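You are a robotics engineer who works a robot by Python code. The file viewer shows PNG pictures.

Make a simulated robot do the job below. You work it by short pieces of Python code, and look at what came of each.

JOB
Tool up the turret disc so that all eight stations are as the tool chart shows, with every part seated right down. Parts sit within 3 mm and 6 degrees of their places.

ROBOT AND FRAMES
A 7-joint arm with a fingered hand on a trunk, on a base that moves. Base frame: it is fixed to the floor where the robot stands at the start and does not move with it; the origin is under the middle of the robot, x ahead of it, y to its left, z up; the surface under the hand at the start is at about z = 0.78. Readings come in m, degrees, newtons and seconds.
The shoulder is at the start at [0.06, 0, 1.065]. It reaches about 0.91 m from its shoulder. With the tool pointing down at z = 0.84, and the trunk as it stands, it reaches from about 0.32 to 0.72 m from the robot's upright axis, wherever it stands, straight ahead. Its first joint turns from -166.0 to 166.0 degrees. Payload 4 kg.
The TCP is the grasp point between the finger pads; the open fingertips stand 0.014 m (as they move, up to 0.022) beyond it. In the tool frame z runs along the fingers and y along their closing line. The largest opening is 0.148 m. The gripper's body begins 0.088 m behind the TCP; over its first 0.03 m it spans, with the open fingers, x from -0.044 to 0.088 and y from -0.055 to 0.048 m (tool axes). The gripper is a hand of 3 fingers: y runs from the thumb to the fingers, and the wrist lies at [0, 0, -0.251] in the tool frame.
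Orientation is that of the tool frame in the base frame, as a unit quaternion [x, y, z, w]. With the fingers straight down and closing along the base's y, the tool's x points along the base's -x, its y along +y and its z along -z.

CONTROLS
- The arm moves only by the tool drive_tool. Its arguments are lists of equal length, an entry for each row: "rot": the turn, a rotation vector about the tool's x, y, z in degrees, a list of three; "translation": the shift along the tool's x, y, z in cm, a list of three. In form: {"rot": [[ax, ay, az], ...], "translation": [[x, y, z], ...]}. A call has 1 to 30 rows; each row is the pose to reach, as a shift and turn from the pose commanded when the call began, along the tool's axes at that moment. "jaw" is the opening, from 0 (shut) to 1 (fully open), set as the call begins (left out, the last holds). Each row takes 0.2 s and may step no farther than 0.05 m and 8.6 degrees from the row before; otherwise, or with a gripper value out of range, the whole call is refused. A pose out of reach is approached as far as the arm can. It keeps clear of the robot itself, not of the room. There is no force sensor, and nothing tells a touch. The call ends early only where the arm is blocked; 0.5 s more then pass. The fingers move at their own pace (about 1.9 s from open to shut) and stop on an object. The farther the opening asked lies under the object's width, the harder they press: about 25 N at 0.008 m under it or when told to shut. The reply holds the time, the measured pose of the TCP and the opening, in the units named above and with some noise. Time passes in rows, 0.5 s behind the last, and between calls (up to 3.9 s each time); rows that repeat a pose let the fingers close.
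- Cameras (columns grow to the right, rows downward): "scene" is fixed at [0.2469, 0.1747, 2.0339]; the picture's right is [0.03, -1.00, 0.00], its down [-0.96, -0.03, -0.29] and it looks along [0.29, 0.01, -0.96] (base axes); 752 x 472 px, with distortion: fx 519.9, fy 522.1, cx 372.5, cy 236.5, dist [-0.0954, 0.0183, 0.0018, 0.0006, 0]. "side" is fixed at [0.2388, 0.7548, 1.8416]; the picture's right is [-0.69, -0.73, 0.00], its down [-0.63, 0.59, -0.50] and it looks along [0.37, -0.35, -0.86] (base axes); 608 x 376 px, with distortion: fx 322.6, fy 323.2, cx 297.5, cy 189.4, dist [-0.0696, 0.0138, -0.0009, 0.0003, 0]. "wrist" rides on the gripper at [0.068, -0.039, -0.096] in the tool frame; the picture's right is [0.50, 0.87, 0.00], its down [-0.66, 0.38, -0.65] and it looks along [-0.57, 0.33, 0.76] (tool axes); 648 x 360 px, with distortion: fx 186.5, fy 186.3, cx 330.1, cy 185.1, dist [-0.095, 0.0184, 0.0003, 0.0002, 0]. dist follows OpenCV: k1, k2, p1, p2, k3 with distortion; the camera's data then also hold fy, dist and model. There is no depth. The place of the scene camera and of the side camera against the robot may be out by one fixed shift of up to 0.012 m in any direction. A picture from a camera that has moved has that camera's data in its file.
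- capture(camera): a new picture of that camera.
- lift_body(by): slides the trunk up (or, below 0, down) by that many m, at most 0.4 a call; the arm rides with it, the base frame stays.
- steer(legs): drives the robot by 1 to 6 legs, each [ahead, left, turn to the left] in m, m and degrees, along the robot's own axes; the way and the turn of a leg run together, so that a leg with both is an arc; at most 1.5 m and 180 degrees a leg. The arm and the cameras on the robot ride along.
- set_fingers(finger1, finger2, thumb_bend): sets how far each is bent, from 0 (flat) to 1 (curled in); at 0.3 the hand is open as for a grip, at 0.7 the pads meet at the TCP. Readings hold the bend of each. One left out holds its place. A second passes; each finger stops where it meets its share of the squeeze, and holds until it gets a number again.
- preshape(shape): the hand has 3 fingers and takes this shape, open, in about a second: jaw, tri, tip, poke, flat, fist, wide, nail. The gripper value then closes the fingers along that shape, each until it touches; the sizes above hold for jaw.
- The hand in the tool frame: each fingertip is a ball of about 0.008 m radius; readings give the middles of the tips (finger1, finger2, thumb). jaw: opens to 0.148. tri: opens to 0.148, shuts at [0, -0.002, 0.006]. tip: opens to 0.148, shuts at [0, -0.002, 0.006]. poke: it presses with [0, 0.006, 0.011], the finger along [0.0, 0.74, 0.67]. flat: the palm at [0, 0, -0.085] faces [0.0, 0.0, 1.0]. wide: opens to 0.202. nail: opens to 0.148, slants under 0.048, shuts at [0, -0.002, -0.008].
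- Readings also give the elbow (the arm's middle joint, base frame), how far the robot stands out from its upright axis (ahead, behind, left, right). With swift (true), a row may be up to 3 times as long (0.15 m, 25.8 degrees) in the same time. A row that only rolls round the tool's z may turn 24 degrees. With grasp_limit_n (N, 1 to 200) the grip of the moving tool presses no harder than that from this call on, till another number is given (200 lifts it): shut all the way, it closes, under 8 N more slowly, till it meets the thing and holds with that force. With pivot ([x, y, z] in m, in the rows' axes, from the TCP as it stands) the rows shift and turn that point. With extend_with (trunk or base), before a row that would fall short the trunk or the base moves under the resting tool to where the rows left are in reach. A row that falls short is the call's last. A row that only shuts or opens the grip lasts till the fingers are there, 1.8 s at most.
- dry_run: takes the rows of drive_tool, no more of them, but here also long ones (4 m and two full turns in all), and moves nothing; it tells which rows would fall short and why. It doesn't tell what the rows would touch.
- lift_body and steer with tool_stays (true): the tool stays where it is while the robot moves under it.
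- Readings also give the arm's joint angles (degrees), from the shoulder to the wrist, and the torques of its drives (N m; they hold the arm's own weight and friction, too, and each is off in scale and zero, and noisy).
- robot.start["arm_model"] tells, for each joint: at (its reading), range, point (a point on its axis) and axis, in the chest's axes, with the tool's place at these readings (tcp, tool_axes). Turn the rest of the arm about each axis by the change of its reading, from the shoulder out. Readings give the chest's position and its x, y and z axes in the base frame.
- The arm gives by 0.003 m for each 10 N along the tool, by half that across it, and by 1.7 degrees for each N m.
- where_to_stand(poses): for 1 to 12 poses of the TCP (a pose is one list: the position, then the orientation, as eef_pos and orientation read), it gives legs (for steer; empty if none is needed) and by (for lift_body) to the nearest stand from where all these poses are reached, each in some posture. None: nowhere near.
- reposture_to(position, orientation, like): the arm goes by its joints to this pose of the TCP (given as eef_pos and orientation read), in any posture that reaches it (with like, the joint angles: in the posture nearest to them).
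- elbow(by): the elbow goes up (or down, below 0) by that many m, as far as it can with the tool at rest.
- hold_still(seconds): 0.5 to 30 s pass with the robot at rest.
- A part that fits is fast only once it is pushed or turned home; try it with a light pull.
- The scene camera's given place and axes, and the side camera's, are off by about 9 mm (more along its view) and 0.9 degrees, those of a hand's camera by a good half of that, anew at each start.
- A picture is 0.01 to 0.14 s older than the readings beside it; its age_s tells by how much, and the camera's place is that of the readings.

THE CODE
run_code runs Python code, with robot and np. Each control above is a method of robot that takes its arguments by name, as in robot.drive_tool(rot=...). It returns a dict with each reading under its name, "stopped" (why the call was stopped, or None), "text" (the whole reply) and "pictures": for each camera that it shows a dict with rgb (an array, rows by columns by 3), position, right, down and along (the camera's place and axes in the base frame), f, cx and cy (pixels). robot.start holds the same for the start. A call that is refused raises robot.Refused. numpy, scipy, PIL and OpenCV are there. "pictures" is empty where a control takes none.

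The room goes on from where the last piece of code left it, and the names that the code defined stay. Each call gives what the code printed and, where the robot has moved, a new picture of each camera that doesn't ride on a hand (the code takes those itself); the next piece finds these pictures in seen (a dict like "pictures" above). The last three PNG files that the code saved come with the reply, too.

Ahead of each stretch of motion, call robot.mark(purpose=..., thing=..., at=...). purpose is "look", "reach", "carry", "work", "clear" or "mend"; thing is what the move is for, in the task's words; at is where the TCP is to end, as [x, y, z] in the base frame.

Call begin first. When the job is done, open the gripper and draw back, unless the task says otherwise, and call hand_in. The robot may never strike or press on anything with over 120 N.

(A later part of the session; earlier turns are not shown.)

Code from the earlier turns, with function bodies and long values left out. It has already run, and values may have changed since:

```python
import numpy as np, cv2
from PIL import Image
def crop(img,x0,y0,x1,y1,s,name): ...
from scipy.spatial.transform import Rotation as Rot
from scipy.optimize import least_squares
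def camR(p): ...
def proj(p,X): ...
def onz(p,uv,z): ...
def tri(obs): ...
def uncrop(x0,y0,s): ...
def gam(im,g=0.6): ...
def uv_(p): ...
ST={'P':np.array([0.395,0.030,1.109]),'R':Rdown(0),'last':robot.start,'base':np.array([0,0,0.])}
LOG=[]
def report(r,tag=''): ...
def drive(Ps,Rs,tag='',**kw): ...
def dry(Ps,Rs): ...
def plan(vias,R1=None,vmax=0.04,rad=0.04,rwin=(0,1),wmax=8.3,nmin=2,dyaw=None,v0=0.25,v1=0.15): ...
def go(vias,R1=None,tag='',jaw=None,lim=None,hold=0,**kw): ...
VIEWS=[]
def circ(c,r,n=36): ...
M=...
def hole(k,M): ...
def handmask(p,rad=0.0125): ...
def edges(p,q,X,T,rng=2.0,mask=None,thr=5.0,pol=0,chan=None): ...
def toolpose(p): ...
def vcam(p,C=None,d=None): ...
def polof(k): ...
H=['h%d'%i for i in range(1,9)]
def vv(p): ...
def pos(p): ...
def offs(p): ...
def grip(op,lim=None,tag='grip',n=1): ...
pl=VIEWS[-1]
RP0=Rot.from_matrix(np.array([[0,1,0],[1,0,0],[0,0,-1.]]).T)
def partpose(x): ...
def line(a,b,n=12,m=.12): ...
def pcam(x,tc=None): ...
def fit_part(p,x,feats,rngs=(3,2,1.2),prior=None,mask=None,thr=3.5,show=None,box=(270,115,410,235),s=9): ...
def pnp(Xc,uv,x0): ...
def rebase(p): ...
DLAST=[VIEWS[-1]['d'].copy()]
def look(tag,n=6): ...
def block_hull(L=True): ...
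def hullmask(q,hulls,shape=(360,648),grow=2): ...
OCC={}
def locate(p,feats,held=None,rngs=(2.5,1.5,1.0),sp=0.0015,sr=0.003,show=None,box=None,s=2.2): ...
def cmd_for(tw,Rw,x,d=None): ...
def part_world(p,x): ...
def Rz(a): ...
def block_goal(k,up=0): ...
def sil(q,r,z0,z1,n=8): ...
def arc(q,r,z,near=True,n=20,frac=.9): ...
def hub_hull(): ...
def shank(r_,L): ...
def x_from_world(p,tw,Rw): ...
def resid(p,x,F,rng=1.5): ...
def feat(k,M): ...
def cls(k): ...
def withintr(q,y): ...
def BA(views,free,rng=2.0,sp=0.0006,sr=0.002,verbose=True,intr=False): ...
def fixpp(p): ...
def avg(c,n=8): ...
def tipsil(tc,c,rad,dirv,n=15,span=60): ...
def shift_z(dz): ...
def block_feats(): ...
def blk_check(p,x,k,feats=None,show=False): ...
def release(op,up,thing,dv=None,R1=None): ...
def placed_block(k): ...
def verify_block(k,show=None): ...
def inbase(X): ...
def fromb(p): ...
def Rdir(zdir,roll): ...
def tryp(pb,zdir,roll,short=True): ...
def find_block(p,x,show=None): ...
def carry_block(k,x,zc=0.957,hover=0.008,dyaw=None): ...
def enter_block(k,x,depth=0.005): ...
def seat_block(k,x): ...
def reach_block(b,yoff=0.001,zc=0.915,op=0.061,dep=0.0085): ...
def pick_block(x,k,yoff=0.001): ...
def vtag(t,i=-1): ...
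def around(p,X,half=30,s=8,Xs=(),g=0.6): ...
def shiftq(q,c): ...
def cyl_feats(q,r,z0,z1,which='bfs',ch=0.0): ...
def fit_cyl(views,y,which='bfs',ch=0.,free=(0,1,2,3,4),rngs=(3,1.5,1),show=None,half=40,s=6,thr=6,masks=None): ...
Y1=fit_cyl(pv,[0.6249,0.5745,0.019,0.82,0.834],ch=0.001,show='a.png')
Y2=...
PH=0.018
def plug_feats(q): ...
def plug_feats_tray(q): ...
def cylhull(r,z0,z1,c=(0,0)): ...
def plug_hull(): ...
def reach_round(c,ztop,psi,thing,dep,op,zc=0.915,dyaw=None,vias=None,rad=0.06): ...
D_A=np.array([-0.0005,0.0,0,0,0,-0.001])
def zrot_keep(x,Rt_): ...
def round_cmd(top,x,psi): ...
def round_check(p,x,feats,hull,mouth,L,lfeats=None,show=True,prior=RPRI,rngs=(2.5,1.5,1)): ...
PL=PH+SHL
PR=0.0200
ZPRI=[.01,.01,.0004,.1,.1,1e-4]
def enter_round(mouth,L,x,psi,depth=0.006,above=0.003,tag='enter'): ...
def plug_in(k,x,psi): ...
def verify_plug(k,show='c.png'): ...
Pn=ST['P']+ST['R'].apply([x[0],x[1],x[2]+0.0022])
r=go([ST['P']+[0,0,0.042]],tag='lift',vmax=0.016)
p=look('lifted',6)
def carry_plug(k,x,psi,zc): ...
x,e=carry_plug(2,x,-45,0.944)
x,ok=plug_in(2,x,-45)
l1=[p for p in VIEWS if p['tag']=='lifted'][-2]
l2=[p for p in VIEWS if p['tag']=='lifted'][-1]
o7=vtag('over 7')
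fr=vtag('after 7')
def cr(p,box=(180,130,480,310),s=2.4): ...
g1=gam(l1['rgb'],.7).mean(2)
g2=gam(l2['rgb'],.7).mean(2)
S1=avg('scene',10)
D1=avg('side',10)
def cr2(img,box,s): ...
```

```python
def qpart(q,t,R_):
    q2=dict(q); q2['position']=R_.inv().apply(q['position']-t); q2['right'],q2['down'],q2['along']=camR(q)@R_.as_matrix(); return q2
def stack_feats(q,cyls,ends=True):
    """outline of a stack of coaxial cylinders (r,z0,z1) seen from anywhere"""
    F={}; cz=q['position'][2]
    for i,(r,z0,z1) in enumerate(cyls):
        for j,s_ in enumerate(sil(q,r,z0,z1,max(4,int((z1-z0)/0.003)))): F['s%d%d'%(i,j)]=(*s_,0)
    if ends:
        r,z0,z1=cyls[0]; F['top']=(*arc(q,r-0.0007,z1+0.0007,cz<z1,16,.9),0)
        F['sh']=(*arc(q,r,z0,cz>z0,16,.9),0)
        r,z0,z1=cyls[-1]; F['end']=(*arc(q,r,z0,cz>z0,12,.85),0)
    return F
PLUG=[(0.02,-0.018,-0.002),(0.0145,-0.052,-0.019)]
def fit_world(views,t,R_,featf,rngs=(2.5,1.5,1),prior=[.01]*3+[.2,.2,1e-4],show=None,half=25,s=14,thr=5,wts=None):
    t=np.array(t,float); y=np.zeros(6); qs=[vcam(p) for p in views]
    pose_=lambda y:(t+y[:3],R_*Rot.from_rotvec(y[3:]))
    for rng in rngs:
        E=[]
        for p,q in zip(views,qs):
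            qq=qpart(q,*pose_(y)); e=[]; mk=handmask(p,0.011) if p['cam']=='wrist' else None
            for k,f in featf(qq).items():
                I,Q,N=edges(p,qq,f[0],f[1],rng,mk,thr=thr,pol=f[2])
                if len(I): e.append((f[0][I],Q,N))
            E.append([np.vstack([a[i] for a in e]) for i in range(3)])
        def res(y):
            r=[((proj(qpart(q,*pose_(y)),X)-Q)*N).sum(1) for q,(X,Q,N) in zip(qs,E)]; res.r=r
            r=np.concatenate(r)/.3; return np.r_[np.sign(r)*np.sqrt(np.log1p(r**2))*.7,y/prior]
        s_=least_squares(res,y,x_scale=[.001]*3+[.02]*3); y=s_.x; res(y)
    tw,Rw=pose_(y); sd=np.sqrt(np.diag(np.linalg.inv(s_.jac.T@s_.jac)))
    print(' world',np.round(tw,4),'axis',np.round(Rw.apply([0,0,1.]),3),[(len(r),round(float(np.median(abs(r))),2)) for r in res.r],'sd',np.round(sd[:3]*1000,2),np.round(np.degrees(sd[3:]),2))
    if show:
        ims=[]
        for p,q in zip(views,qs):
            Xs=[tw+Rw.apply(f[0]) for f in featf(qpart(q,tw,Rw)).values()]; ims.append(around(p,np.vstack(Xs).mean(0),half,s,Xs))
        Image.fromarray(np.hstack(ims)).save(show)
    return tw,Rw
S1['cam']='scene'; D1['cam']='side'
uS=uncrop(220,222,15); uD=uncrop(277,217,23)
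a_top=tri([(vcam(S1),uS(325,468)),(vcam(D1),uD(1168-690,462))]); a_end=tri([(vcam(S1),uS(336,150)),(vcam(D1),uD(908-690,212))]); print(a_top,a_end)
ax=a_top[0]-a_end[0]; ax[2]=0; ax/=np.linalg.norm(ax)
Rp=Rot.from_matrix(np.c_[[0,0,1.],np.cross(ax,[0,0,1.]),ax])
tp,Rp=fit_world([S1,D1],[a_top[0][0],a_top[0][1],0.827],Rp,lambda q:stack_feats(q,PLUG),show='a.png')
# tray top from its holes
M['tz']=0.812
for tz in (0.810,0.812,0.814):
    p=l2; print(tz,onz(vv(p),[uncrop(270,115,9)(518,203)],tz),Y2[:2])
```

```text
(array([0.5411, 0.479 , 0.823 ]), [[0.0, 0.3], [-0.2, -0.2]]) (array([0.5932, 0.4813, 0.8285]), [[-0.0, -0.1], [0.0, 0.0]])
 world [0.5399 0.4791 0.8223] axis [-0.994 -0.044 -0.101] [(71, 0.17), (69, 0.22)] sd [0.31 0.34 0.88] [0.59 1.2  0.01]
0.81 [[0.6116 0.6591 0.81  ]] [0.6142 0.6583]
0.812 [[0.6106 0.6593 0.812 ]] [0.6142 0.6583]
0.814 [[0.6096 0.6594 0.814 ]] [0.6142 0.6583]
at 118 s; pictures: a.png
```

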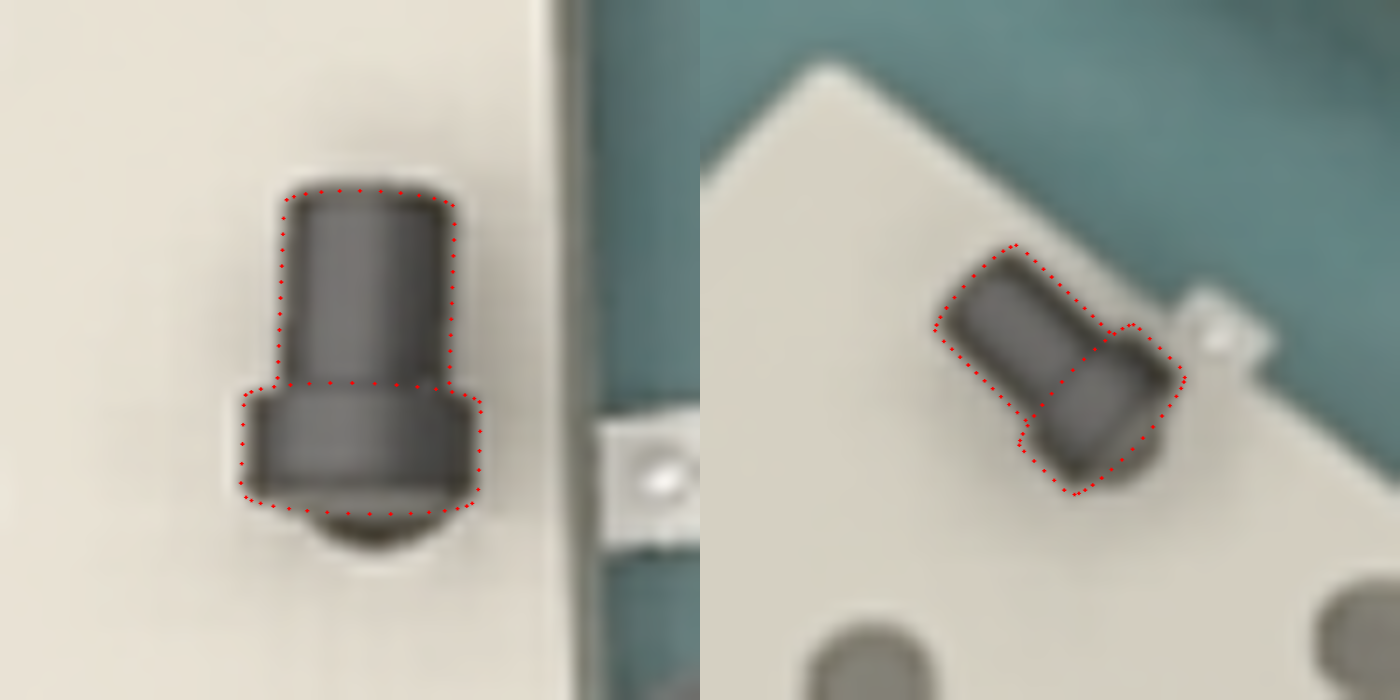

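```python
def fit_circle(views,y,free=(0,1,2,3),rngs=(4,2,1),pol=1,thr=6,chan=None,show=None,half=25,s=8,usex=True):
    y=np.array(y,float); free=list(free); qs=[vcam(p) for p in views]
    for rng in rngs:
        E=[]
        for p,q in zip(views,qs):
            mk=handmask(p,0.011) if p['cam']=='wrist' else None
            if usex and mk is not None and 'xmask' in p: mk=mk|p['xmask']
            E.append(edges(p,q,*circ(y[:3],y[3],48),rng,mk,thr=thr,pol=pol,chan=chan))
        def res(z):
            yy=y.copy(); yy[free]=z; X=circ(yy[:3],yy[3],48)[0]
            res.r=[((proj(q,X[I])-Q)*N).sum(1) if len(I) else np.zeros(0) for q,(I,Q,N) in zip(qs,E)]; return np.r_[np.concatenate(res.r),(z-y[free])/0.02]
        s_=least_squares(res,y[free],loss='cauchy',f_scale=.3,x_scale=.001); y[free]=s_.x; res(s_.x)
    print(' circle',np.round(y,4),[(len(r),round(float(np.median(abs(r))),2)) for r in res.r if len(r)])
    if show: Image.fromarray(np.hstack([around(p,y[:3],half,s,[circ(y[:3],y[3],48)[0]]) for p in views])).save(show)
    return y
y=fit_circle([pl,vtag('seat 8'),vtag('after 8')],[M['b1x'],M['b1y'],0.808,0.0155],show='a.png',half=28)
M['tz']=y[2]
def grasp_cross(t,R_,s_ax,lean,flip,yoff,dz=0):
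    """hand across a lying round part: t,R_ part pose (z to its top), grip s_ax down the axis; lean toward the top end"""
    a=R_.apply([0,0,1.]); h=np.array([a[0],a[1],0]); h/=np.linalg.norm(h)
    z=-np.cos(np.radians(lean))*np.array([0,0,1.])-np.sin(np.radians(lean))*h
    yv=np.cross([0,0,1.],-h)*(-1 if flip else 1); xv=np.cross(yv,z); Rg=Rot.from_matrix(np.c_[xv,yv,z])
    c=t-a*s_ax+[0,0,dz]
    return c-Rg.apply([0,yoff,0.006]),Rg
for flip in (0,1):
    Pg,Rg=grasp_cross(tp,Rp,0.0095,40,flip,-0.020)
    print(flip,Pg,np.round(Rg.as_matrix(),2)); print(dry([Pg+[0,0,0.08],Pg],[Rg,Rg]))
```

```text
circle [0.5506 0.4793 0.8101 0.0161] [(45, 0.08), (48, 0.08), (48, 0.15)]
0 [0.5446 0.4994 0.8279] [[-0.77 -0.04  0.64]
 [-0.03  1.    0.03]
 [-0.64 -0.   -0.77]]
every row is in reach
fingertips at the last pose, as now bent (base frame): [[0.528, 0.514, 0.807], [0.567, 0.516, 0.84], [0.55, 0.47, 0.823]]
1 [0.5463 0.4594 0.8279] [[ 0.77  0.04  0.64]
 [ 0.03 -1.    0.03]
 [ 0.64  0.   -0.77]]
would fall short: row 1, 2 (row 1: joint 4 at its end (1 is at the shoulder); short by 0.114 m and 48.0 degrees; the last pose is in reach with the trunk moved by 0.05 m; with extend_with the robot looks for a place from which the rows are in reach)
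fingertips at the last pose, as now bent (base frame): [[0.57, 0.446, 0.839], [0.531, 0.444, 0.807], [0.549, 0.49, 0.823]]
at 118 s; pictures: scene, side, a.png
```

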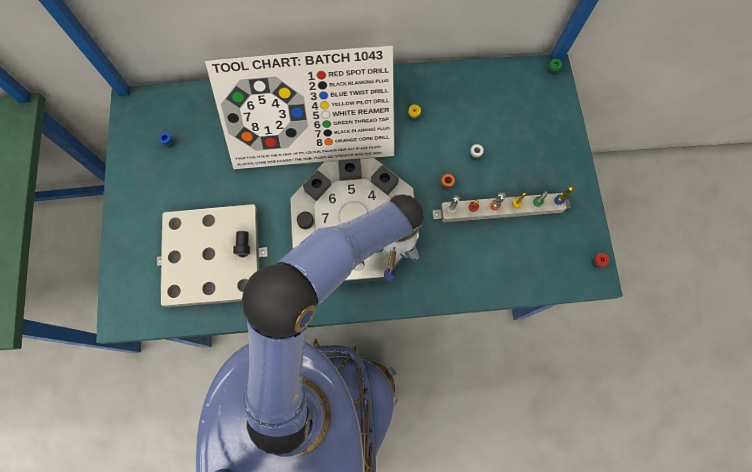

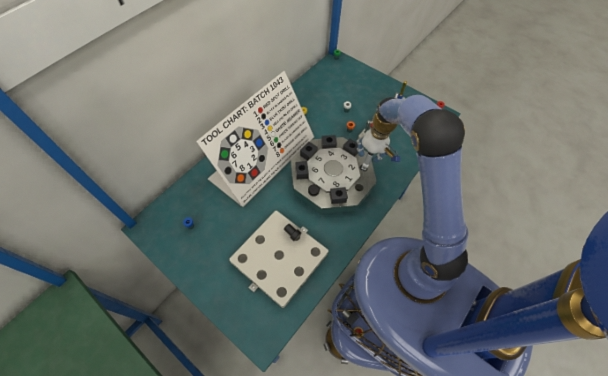

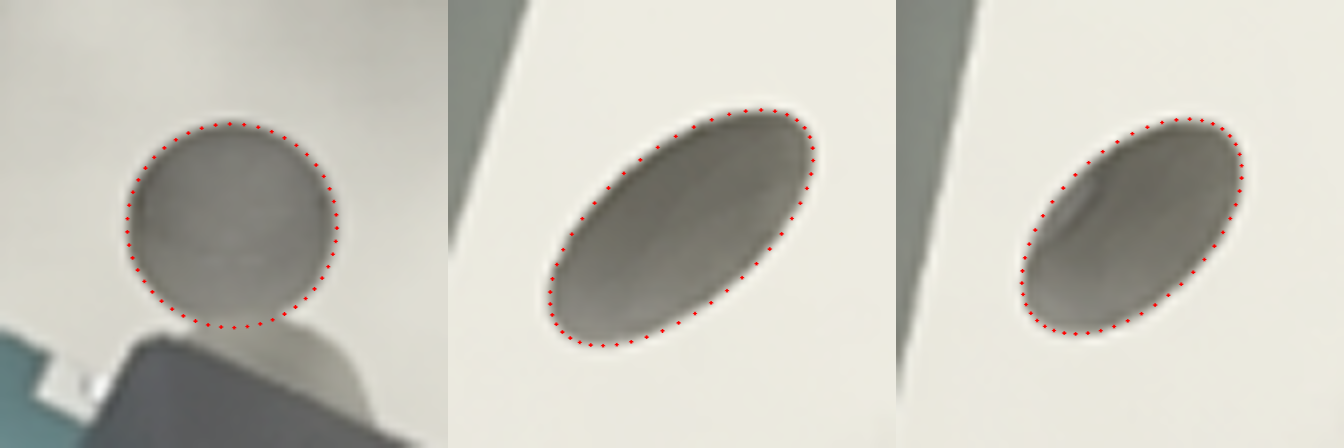

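```python
Pg,Rg=grasp_cross(tp,Rp,0.0095,37,0,-0.020,0.0015)
def inhand(Pg,Rg,t,R_): return np.r_[Rg.inv().apply(t-Pg),(Rg.inv()*R_*RP0.inv()).as_rotvec()]
xg=inhand(Pg,Rg,tp,Rp); print(xg)
def upright_with_wrist(x,az):
    """upright part rotation for which the wrist lies toward table angle az"""
    Rt_=Rot.identity()*partpose(x)[1].inv(); w=Rt_.apply([0,0,-1.]); a0=np.degrees(np.arctan2(w[1],w[0]))
    return Rz(M['dth']+az-a0)
def slerp_rows(P0,R0,P1,R1,n): 
    rv=(R1*R0.inv()).as_rotvec(); return [P0+(P1-P0)*f for f in np.arange(1,n+1)/n],[Rot.from_rotvec(rv*f)*R0 for f in np.arange(1,n+1)/n]
for az in (200,225,250,270,290,310):
    Pi,Ri=cmd_for(hole(2,M)+[0,0,PL+0.008],upright_with_wrist(xg,az),xg,np.zeros(6))
    Pl=Pg+[0,0,0.09]; a,b=slerp_rows(Pl,Rg,Pi+[0,0,0.03],Ri,10)
    print(az,'turn',round(np.degrees((Ri*Rg.inv()).magnitude())),'wrist',uv_(Pi+Ri.apply([0,0,-0.251])),'cam',uv_(Pi+Ri.apply([0.074,-0.041,-0.098])))
    print('   ',dry([Pg+[0,0,0.05],Pg,Pl]+a+[Pi-[0,0,0.03]],[Rg]*3+b+[Ri]).split('\n')[0])
```

```text
[ 0.009  -0.02    0.0023 -0.7993 -0.7993  1.4189]
200 turn 164 wrist [ 0.3728 -0.0428  1.0288] cam [0.5179 0.0535 1.0128]
    would fall short: row 5, 6, 7, 8 (row 5: joint 4 at its end (1 is at the shoulder); short by 0.033 m and 13.0 degrees; another posture of the arm reaches the last pose; with extend_with the robot looks for a place from which the rows are in reach)
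225 turn 147 wrist [ 0.4315 -0.119   1.0288] cam [0.5223 0.0296 1.0128]
    every row is in reach
250 turn 132 wrist [ 0.5169 -0.1632  1.0288] cam [0.5364 0.0098 1.0128]
    every row is in reach
270 turn 121 wrist [ 0.5938 -0.1698  1.0288] cam [ 0.5529 -0.0005  1.0128]
    every row is in reach
290 turn 111 wrist [ 0.6683 -0.1497  1.0288] cam [ 0.572  -0.0046  1.0128]
    every row is in reach
310 turn 104 wrist [ 0.7314 -0.1053  1.0288] cam [ 0.5913 -0.0019  1.0128]
    would fall short: row 13, 14 (row 13: joint 6 at its end (1 is at the shoulder); short by 0.024 m and 7.0 degrees; no clear posture reaches the last pose from here; it does with the base 0.1 m ahead and 0.0 to the left; it does with the tool turned by [-3.0, -12.0, -9.0] degrees about the base axes; with extend_with the robot looks for a place from which the rows are in reach)
at 118 s; pictures: scene, side
```

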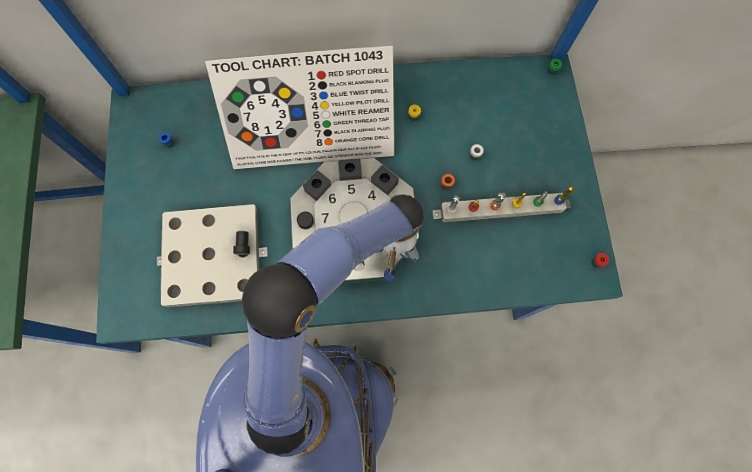

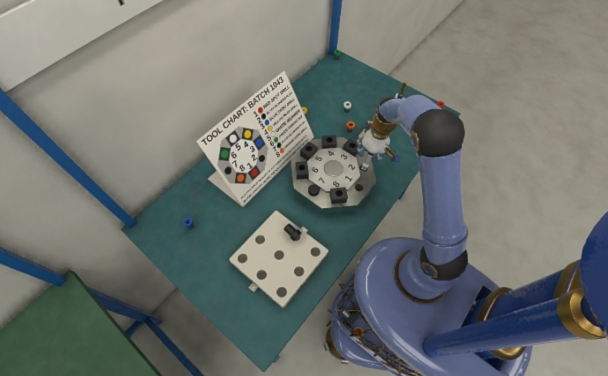

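```python
robot.mark(purpose='mend',thing='dropped black blanking plug on the tray',at=Pg.tolist())
r=robot.set_fingers(finger1=0.69,finger2=0.69,thumb_bend=0.445); report(r,'fingers'); print(r['fingertips'])
Ph=Pg+Rg.apply([0,0.004,0])+[0,0,0.042]-[0.012,0,0]
r=go([[0.545,0.30,0.93],[Ph[0]-0.005,Ph[1],0.915],Ph],Rg,'over plug',vmax=0.04,rad=[0.08,0.03],rwin=(0,.92),lim=10)
print(r['fingertips'])
DLAST[0]=D_A.copy(); p=look('over lying plug',8); crop(gam(p['rgb'],.7),0,0,648,360,2.2,'a.png')
```

```text
fingers t 119.2 pos [0.5597 0.1215 0.9026] err mm [-1.   0.6  0.1] deg [-0.01  0.19  0.21] open 0.0467 stopped None
   q [13.0, 25.8, -28.9, 112.8, 22.9, 44.0, -101.0] tq [0.48, -12.62, -2.09, -4.73, -0.07, -0.13, 0.04] trunk [-0.5, 0.09]
[[0.0092, 0.0043, 0.0059], [-0.0091, 0.0043, 0.0061], [0.0002, -0.0562, 0.0055]]
over plug t 122.4 pos [0.5332 0.5031 0.8709] err mm [ 0.6 -0.3 -0.7] deg [ 0.03  0.13 -0.08] open 0.0465 stopped None
   q [-51.3, 19.6, -18.4, 145.1, -127.1, 21.1, 74.7] tq [0.84, -10.17, -1.26, -2.47, -0.22, 0.45, 0.0] trunk [-0.5, 0.09]
[[0.0092, 0.0043, 0.0059], [-0.0091, 0.0043, 0.0061], [0.0002, -0.0562, 0.0055]]
at 122 s; pictures: scene, side, a.png
```

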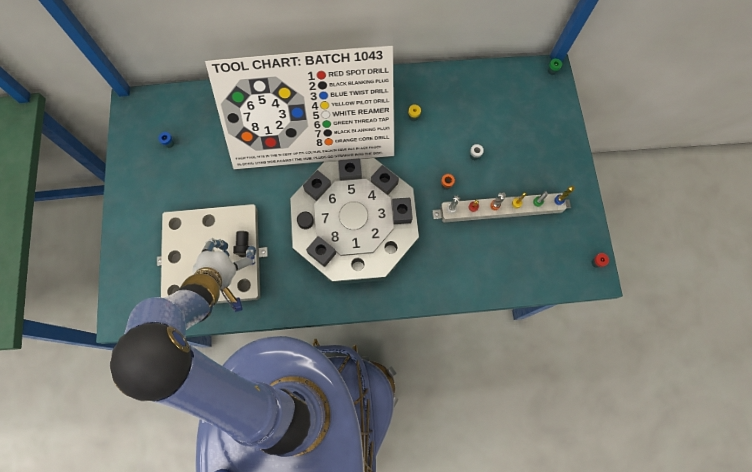

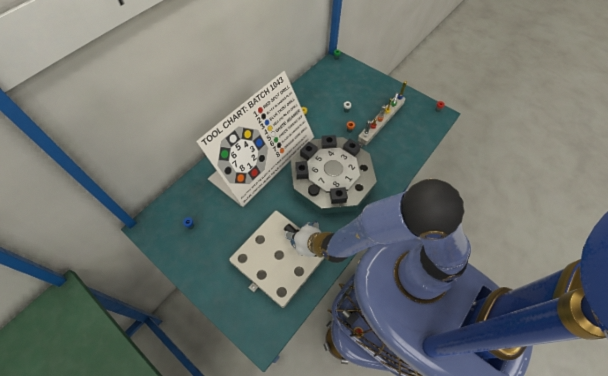

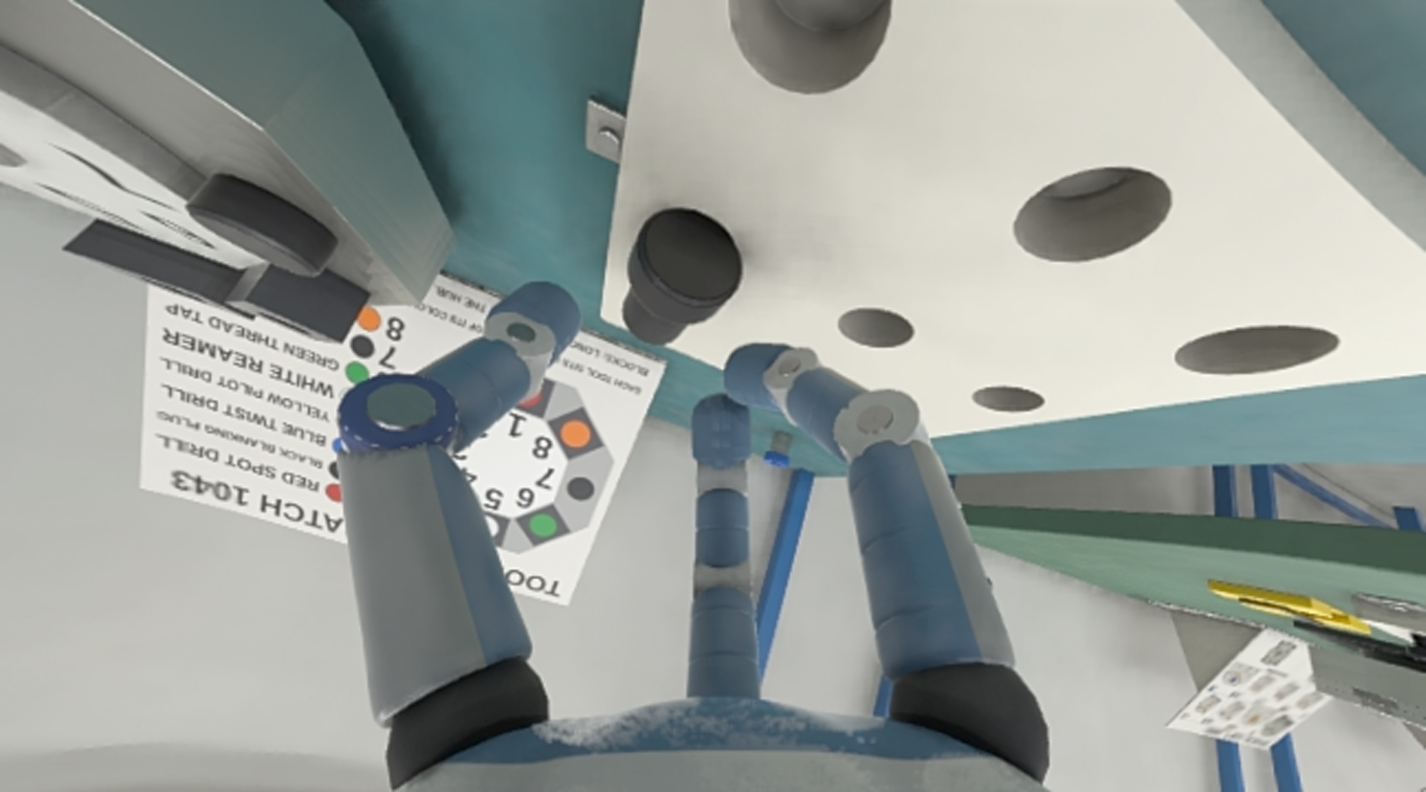

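```python
TG={'t%d'%i:np.array([M['b%dx'%i],M['b%dy'%i],M['tz']]) for i in range(1,7)}; TG['t7']=np.array([*Y1[:2],M['tz']]); TG['t8']=np.array([*Y2[:2],M['tz']])
_feat1=feat
def feat(k,M):
    if k in TG: return circ(TG[k],0.0161,48)
    return _feat1(k,M)
_pol0=polof
def polof(k): return 1 if k in TG else _pol0(k)
p=VIEWS[-1]; OCCs=dict(OCC); OCC.clear()
locate(p,['t2','t3','t4','t5','t7','t8'][:3]+['t5'],show='b.png'); OCC.update(OCCs)
tp,Rp=fit_world([S1,D1,p],tp,Rp,lambda q:stack_feats(q,PLUG),rngs=(3,2,1.2,1),show='a.png',half=36,s=6)
```

```text
hand off mm [ 0.03 -0.44  0.41] deg [ 0.16  0.07 -0.03] n 169 med 0.14 sd [0.12 0.1  0.14] [0.06 0.07 0.05]
 world [0.5403 0.4793 0.8217] axis [-0.993 -0.041 -0.111] [(72, 0.2), (69, 0.18), (59, 0.21)] sd [0.24 0.13 0.32] [0.24 0.46 0.01]
at 122 s; pictures: b.png, a.png
```

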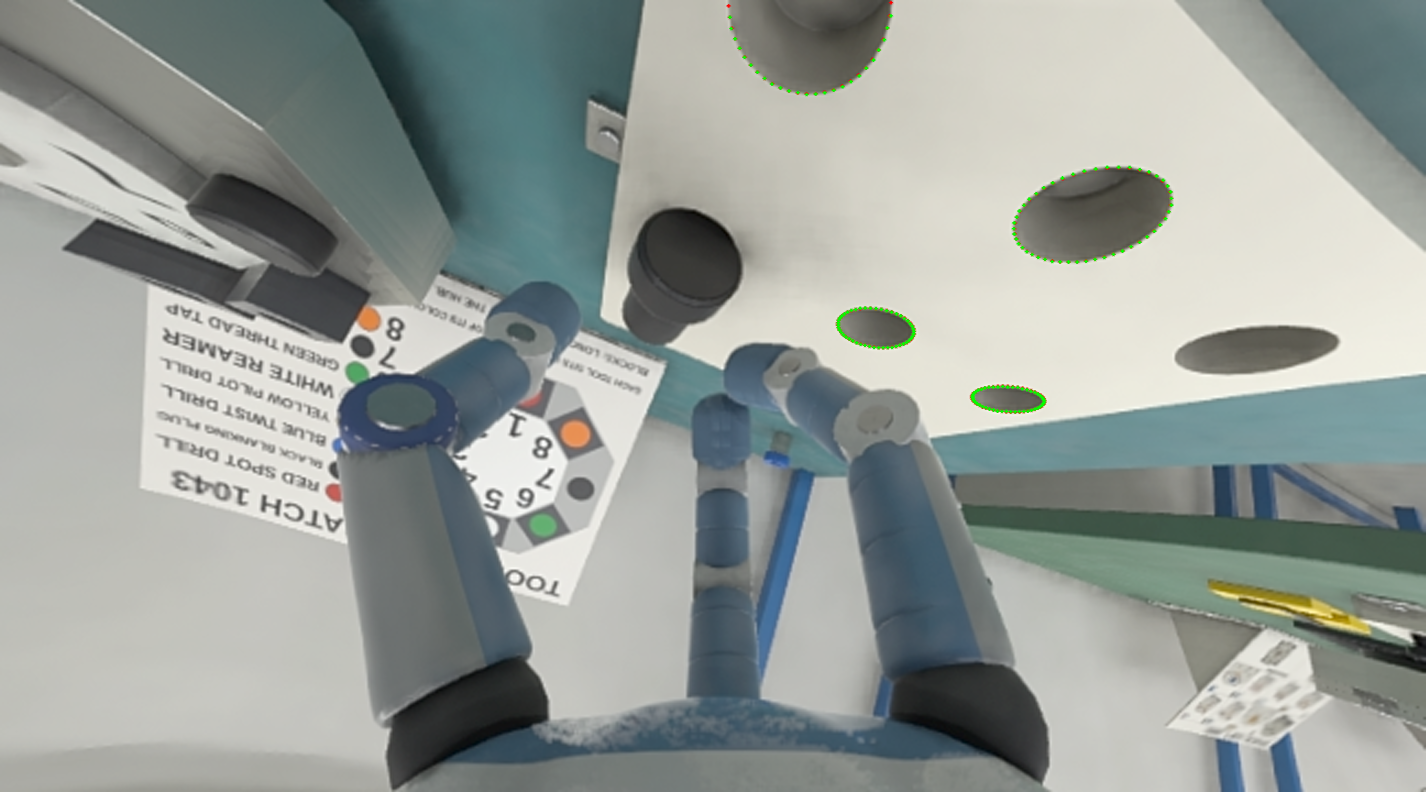

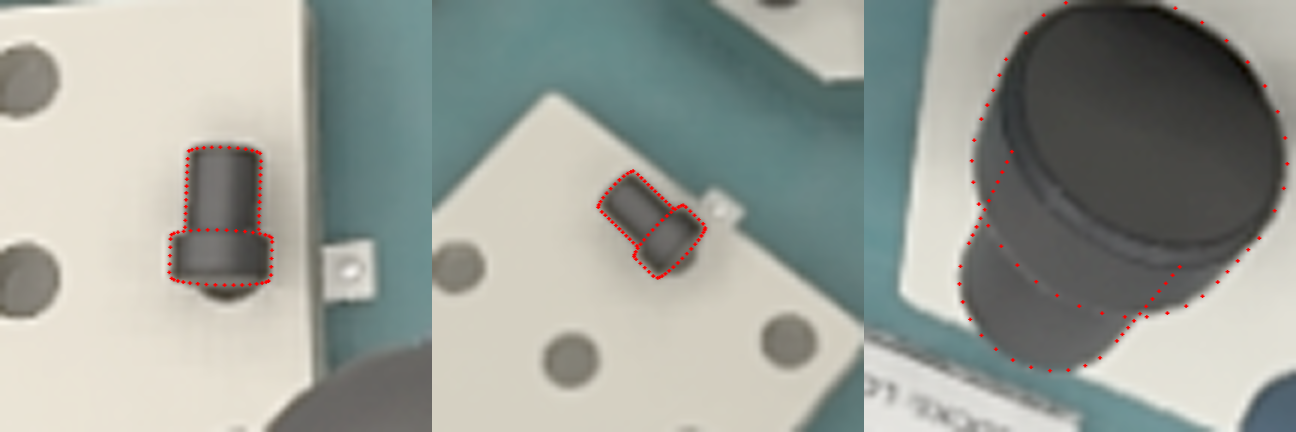

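```python
Pg,Rg2=grasp_cross(tp,Rp,0.010,37,0,-0.0205,0.0012); d=DLAST[0]
Pg=Pg-d[:3]; Rg=Rot.from_rotvec(d[3:]).inv()*Rg2; side=Rg.apply([0,0.0035,0])
r=go([Pg+side+[0,0,0.02],Pg+side+[0,0,0.001],Pg],Rg,'down plug',vmax=0.012,rad=[0.01,0.003])
p=look('pre lying',6); crop(gam(p['rgb'],.6),220,100,440,260,6,'a.png')
x=x_from_world(p,tp,Rp); print(x)
x=fit_part(p,x,lambda q:stack_feats(q,PLUG),(2,1.2,1),prior=[.002]*3+[.01]*3,mask=handmask(p,0.01))
r=robot.set_fingers(finger1=0.7,finger2=0.7,thumb_bend=0.55); report(r,'close'); print(r['fingertips'],r['bend'])
p=look('held lying',6)
x=fit_part(p,x,lambda q:stack_feats(q,PLUG),(3,2,1.2,1),prior=[.002]*3+[.03]*3,mask=handmask(p,0.01),show='b.png',box=(240,120,400,250),s=8)
```

```text
down plug t 123.7 pos [0.5453 0.5008 0.8282] err mm [-0.4  0.3 -0.2] deg [ 0.15  0.34 -0.22] open 0.0465 stopped None
   q [-43.2, 28.9, -11.9, 143.3, -141.0, 26.7, 88.7] tq [0.99, -11.17, -1.1, -1.37, -0.07, 0.43, 0.07] trunk [-0.5, 0.09]
[ 0.0093 -0.0205  0.0019 -0.807  -0.8067  1.4162]
 in hand mm [  9.81 -21.85   1.49] deg [-46.99 -46.11  80.67] n 38 med 0.21 sd [0.55 0.14 0.6 ] [0.43 0.34 0.51]
close t 124.8 pos [0.5451 0.5005 0.8286] err mm [-0.6  0.   0.2] deg [ 0.15  0.34 -0.22] open 0.0364 stopped None
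   q [-43.2, 28.8, -11.9, 143.4, -141.0, 26.7, 88.6] tq [0.04, -10.93, -0.73, -1.78, -0.19, 0.28, 0.03] trunk [-0.5, 0.09]
[[0.0084, 0.0053, 0.0059], [-0.007, 0.0062, 0.0075], [-0.0002, -0.0446, 0.0056]] [0.69, 0.69, 0.5]
 in hand mm [  9.37 -20.33   2.44] deg [-47.27 -45.67  80.36] n 34 med 0.25 sd [0.8  0.24 0.86] [0.9  0.64 1.45]
at 125 s; pictures: scene, side, a.png, b.png
```

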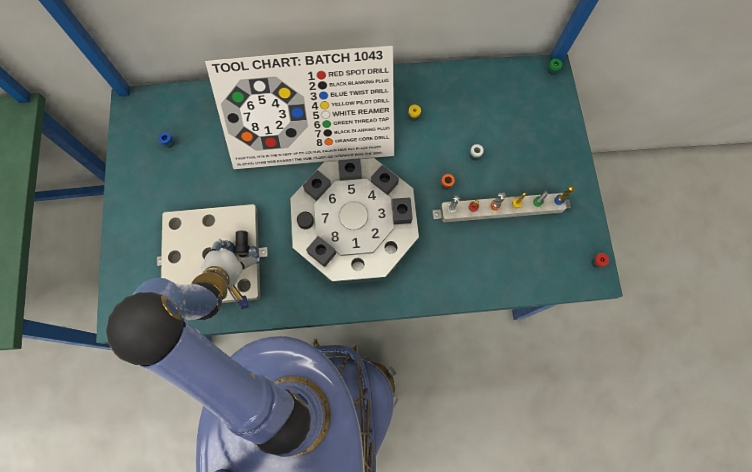

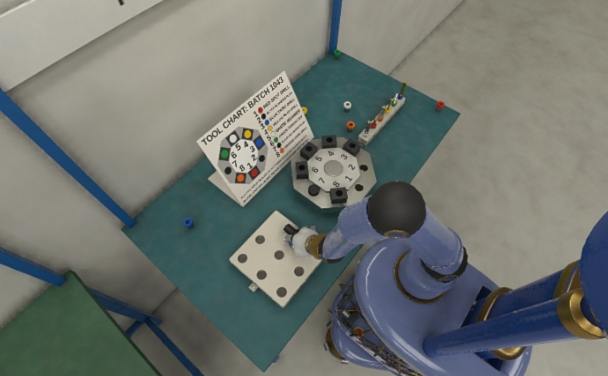

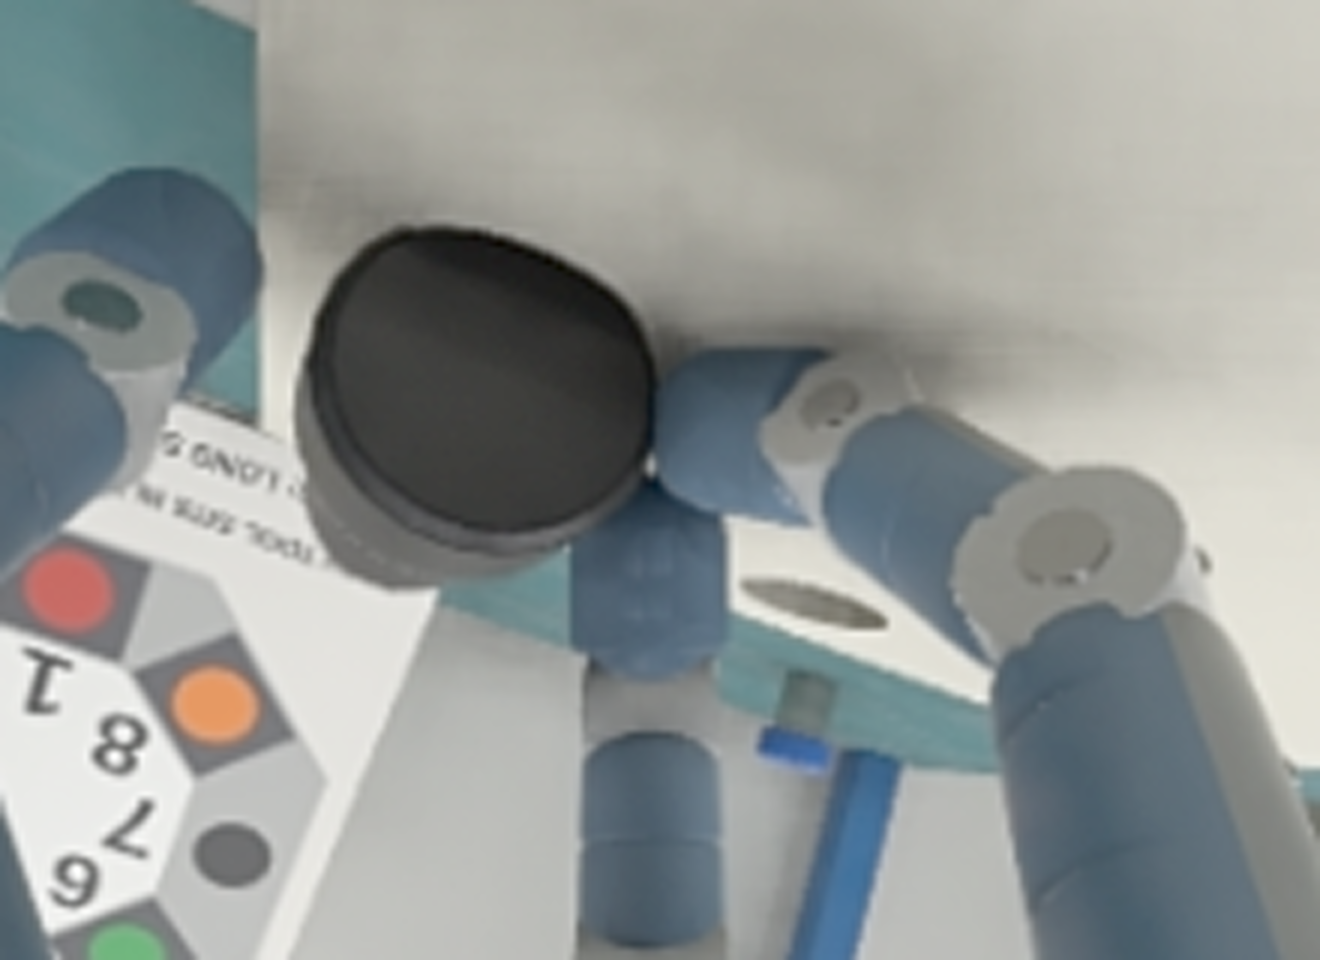

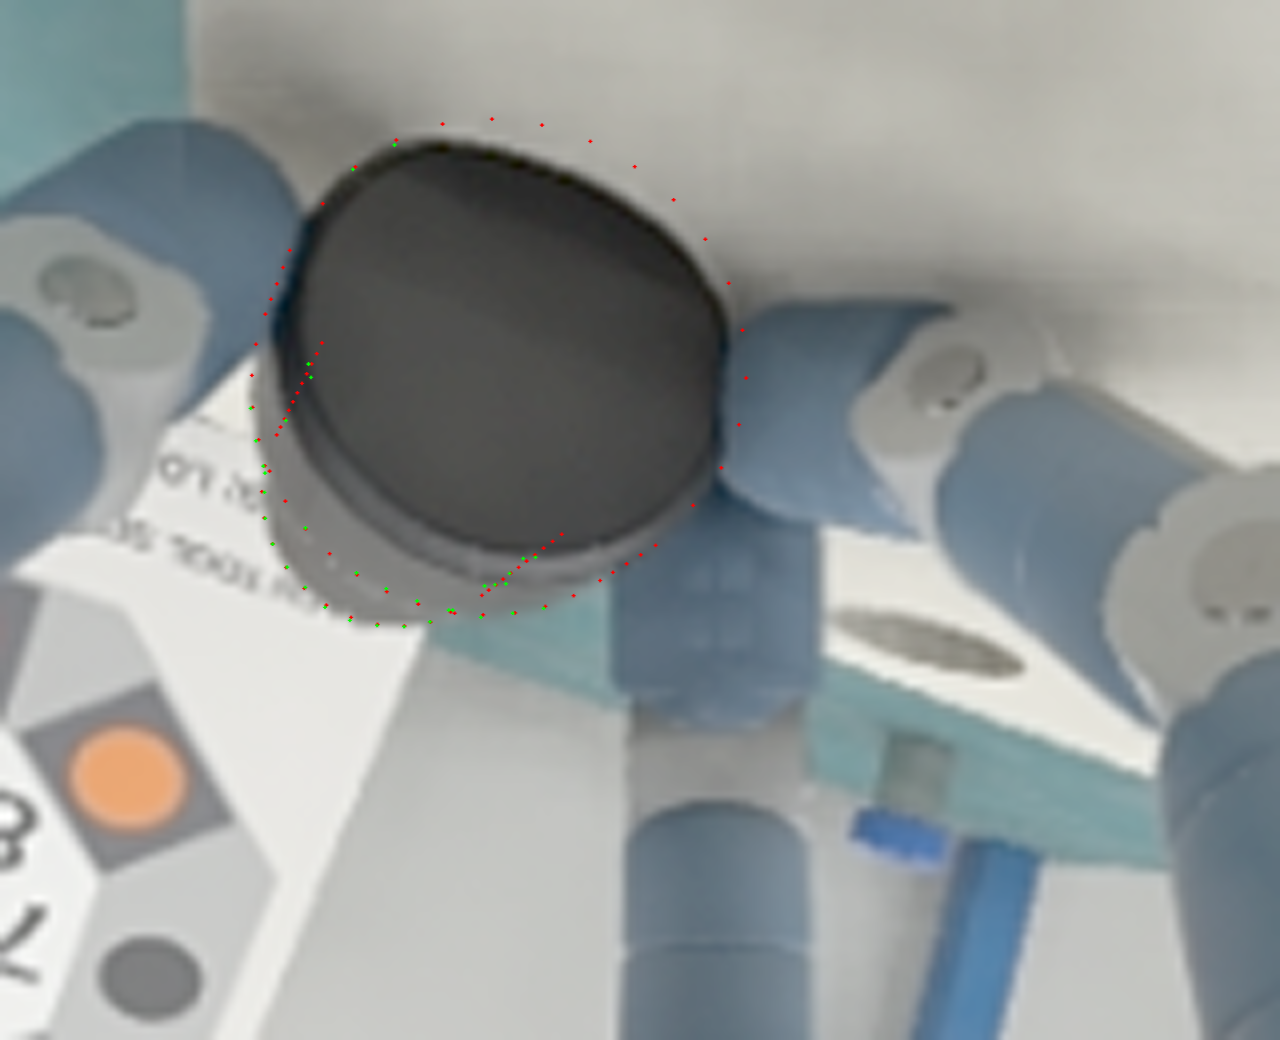

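```python
robot.mark(purpose='mend',thing='dropped black blanking plug, to be turned upright for station 2',at=(hole(2,M)+[0,0,0.02]).tolist())
r=go([ST['P']+[0,0,0.016]],tag='lift',vmax=0.006); print(r['fingertips'],r['bend'])
p=look('lifted lying',8)
def axis_of(x): return partpose(x)[1].apply([0,0,1.])
x1=fit_part(p,x,lambda q:stack_feats(q,PLUG),(4,3,2,1.2,1),prior=[.002]*3+[.1]*3,mask=handmask(p,0.01),show='b.png',box=(240,120,400,250),s=8)
print(axis_of(x),axis_of(x1))
d=avg('side',6); s1=avg('scene',6)
Image.fromarray(np.hstack([cr2(s1['rgb'],(210,220,270,280),11),cr2(d['rgb'],(277,212,317,252),16.5)])).save('c.png')
```

```text
lift t 126.0 pos [0.5446 0.5022 0.845 ] err mm [-1.1  1.7  0.6] deg [ 0.22  0.34 -0.08] open 0.0364 stopped None
   q [-45.0, 25.5, -13.9, 143.7, -137.7, 24.2, 84.6] tq [0.25, -10.63, -1.3, -2.45, -0.08, 0.72, 0.03] trunk [-0.5, 0.09]
[[0.0084, 0.0053, 0.0059], [-0.007, 0.0062, 0.0075], [-0.0002, -0.0446, 0.0056]] [0.69, 0.69, 0.5]
 in hand mm [  7.83 -20.96   2.07] deg [-45.36 -43.14  80.49] n 38 med 0.18 sd [0.33 0.23 0.51] [2.6  1.68 4.86]
[ 0.8638 -0.0204 -0.5034] [ 0.8379 -0.0319 -0.5449]
at 126 s; pictures: scene, side, b.png, c.png
```

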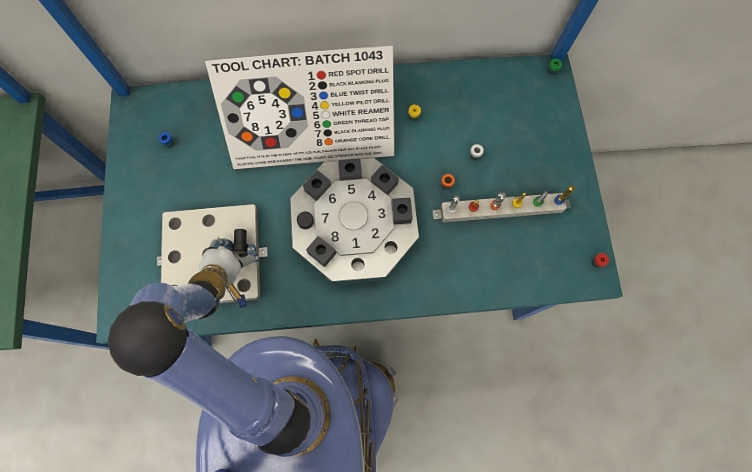

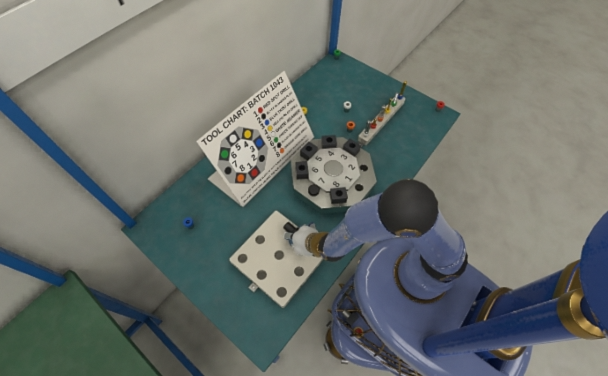

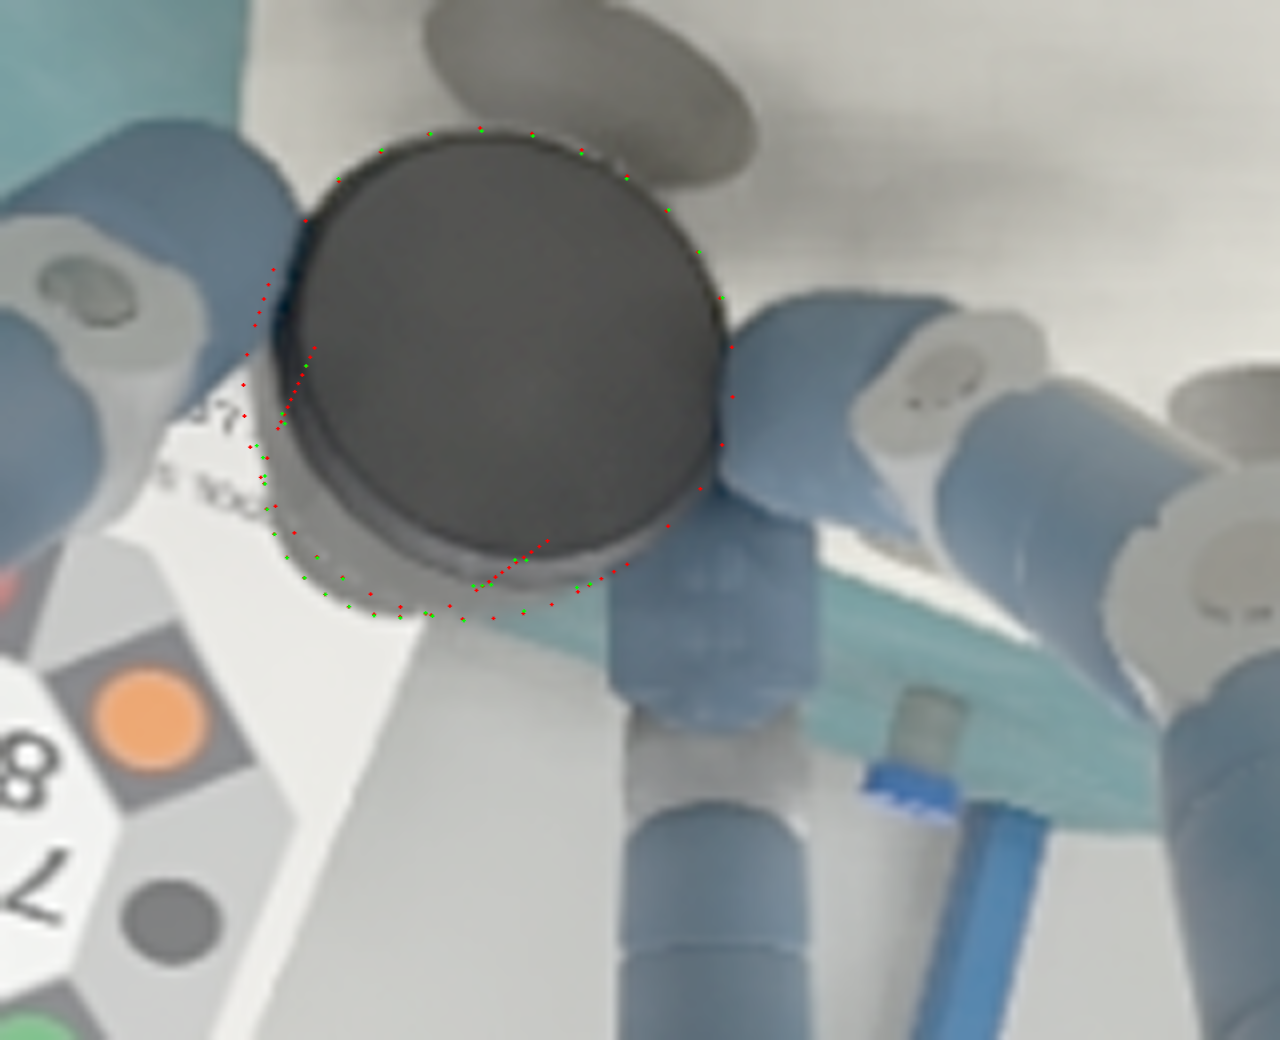

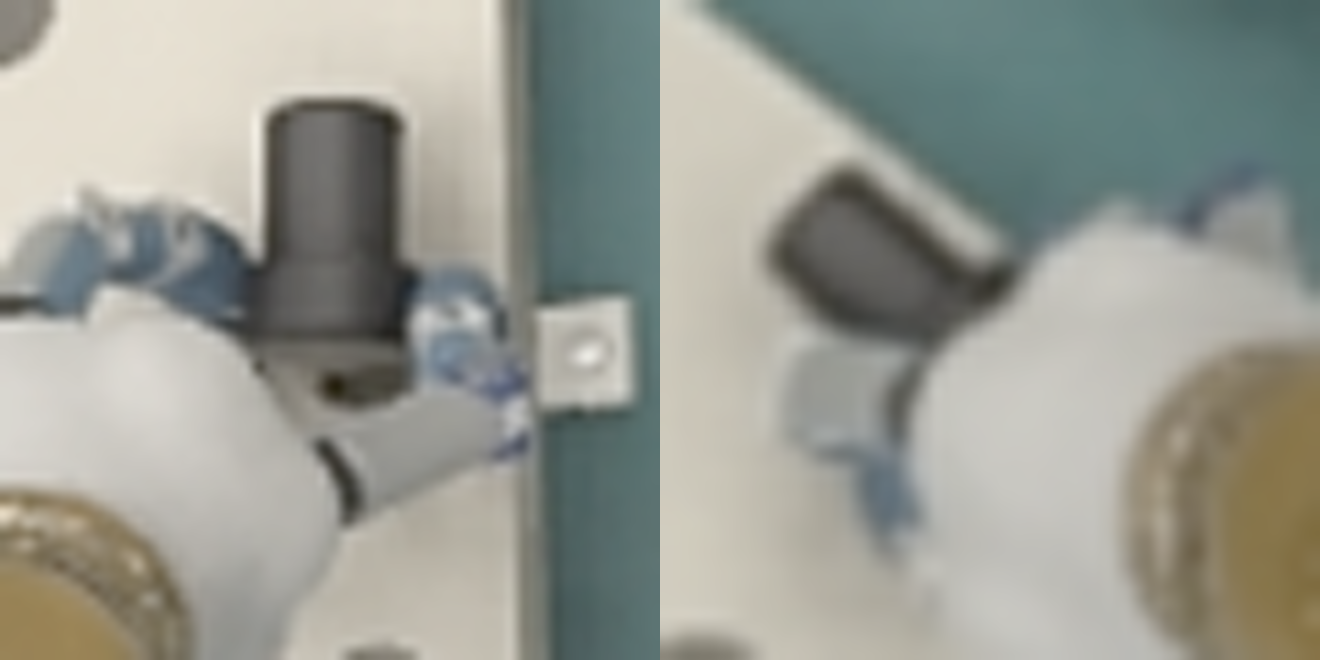

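```python
def visible(q,X,cyls,eps=0.0004):
    c=q['position']; s=np.linspace(0.002,0.09,89); ok=np.ones(len(X),bool)
    d=c-X; d/=np.linalg.norm(d,axis=1)[:,None]; Y=X[:,None,:]+d[:,None,:]*s[None,:,None]
    for r,z0,z1 in cyls: ok&=~((np.hypot(Y[...,0],Y[...,1])<r-eps)&(Y[...,2]>z0+eps)&(Y[...,2]<z1-eps)).any(1)
    return ok
def vis_feats(F,q,cyls):
    out={}
    for k,f in F.items():
        ok=visible(q,f[0],cyls)
        if ok.any(): out[k]=(f[0][ok],f[1][ok],f[2])
    return out
PLUGS=[(0.02,-0.018,-0.001),(0.0145,-0.052,-0.018)]
def plugF(q):
    F=stack_feats(q,PLUG); F['face']=(*arc(q,0.018,0.,True,16,.95),0); F['sh']=(*arc(q,0.02,-0.017,True,20,.98),0); F['end']=(*arc(q,0.0145,-0.052,True,20,.98),0)
    return vis_feats(F,q,PLUGS)
x1=fit_part(VIEWS[-1],x1,plugF,(2,1.2,1),prior=[.003]*3+[.05]*3,mask=handmask(VIEWS[-1],0.0095),show='b.png',box=(240,120,400,250),s=8); print(axis_of(x1))
def plan_to(az,x):
    Pi,Ri=cmd_for(hole(2,M)+[0,0,PL+0.014],upright_with_wrist(x,az),x,D_A); P0=ST['P']
    return plan([[P0[0]+0.01,P0[1]-0.01,0.95],[Pi[0]+0.0,Pi[1]+0.02,0.955],Pi],Ri,vmax=0.025,rad=[0.06,0.03],rwin=(0.04,0.93),wmax=6.5)
for az in (250,265):
    Ps,Rs=plan_to(az,x1); print(len(Ps),dry(Ps[:30],Rs[:30]).split('\n')[0])
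    t_,R_=partpose(x1); print(np.array([uv_(P_+Q_.apply(t_+R_.apply([0,0,-PL]))) for P_,Q_ in zip(Ps,Rs)])[::2])
```

```text
in hand mm [  7.94 -20.87   1.86] deg [-45.26 -43.19  80.55] n 47 med 0.13 sd [0.32 0.17 0.39] [1.31 0.85 2.43]
[ 0.8375 -0.0302 -0.5456]
25 every row is in reach
[[0.6498 0.4048 0.8535]
 [0.65   0.3962 0.8878]
 [0.6468 0.372  0.9145]
 [0.6401 0.3327 0.9226]
 [0.6313 0.2921 0.9189]
 [0.6217 0.2532 0.9131]
 [0.6121 0.2162 0.9085]
 [0.6028 0.1809 0.9054]
 [0.5941 0.1469 0.904 ]
 [0.5864 0.1139 0.9044]
 [0.5798 0.0817 0.9041]
 [0.5755 0.0597 0.878 ]
 [0.5745 0.0515 0.8587]]
24 every row is in reach
[[0.6498 0.4049 0.8532]
 [0.6502 0.3964 0.8883]
 [0.6472 0.3707 0.9152]
 [0.6404 0.3295 0.9223]
 [0.6316 0.2872 0.9178]
 [0.6219 0.2466 0.9121]
 [0.6119 0.2078 0.9079]
 [0.6022 0.1705 0.9052]
 [0.5929 0.1345 0.9044]
 [0.5846 0.0994 0.9054]
 [0.5771 0.0691 0.8935]
 [0.5748 0.054  0.8651]]
at 126 s; pictures: scene, side, b.png
```

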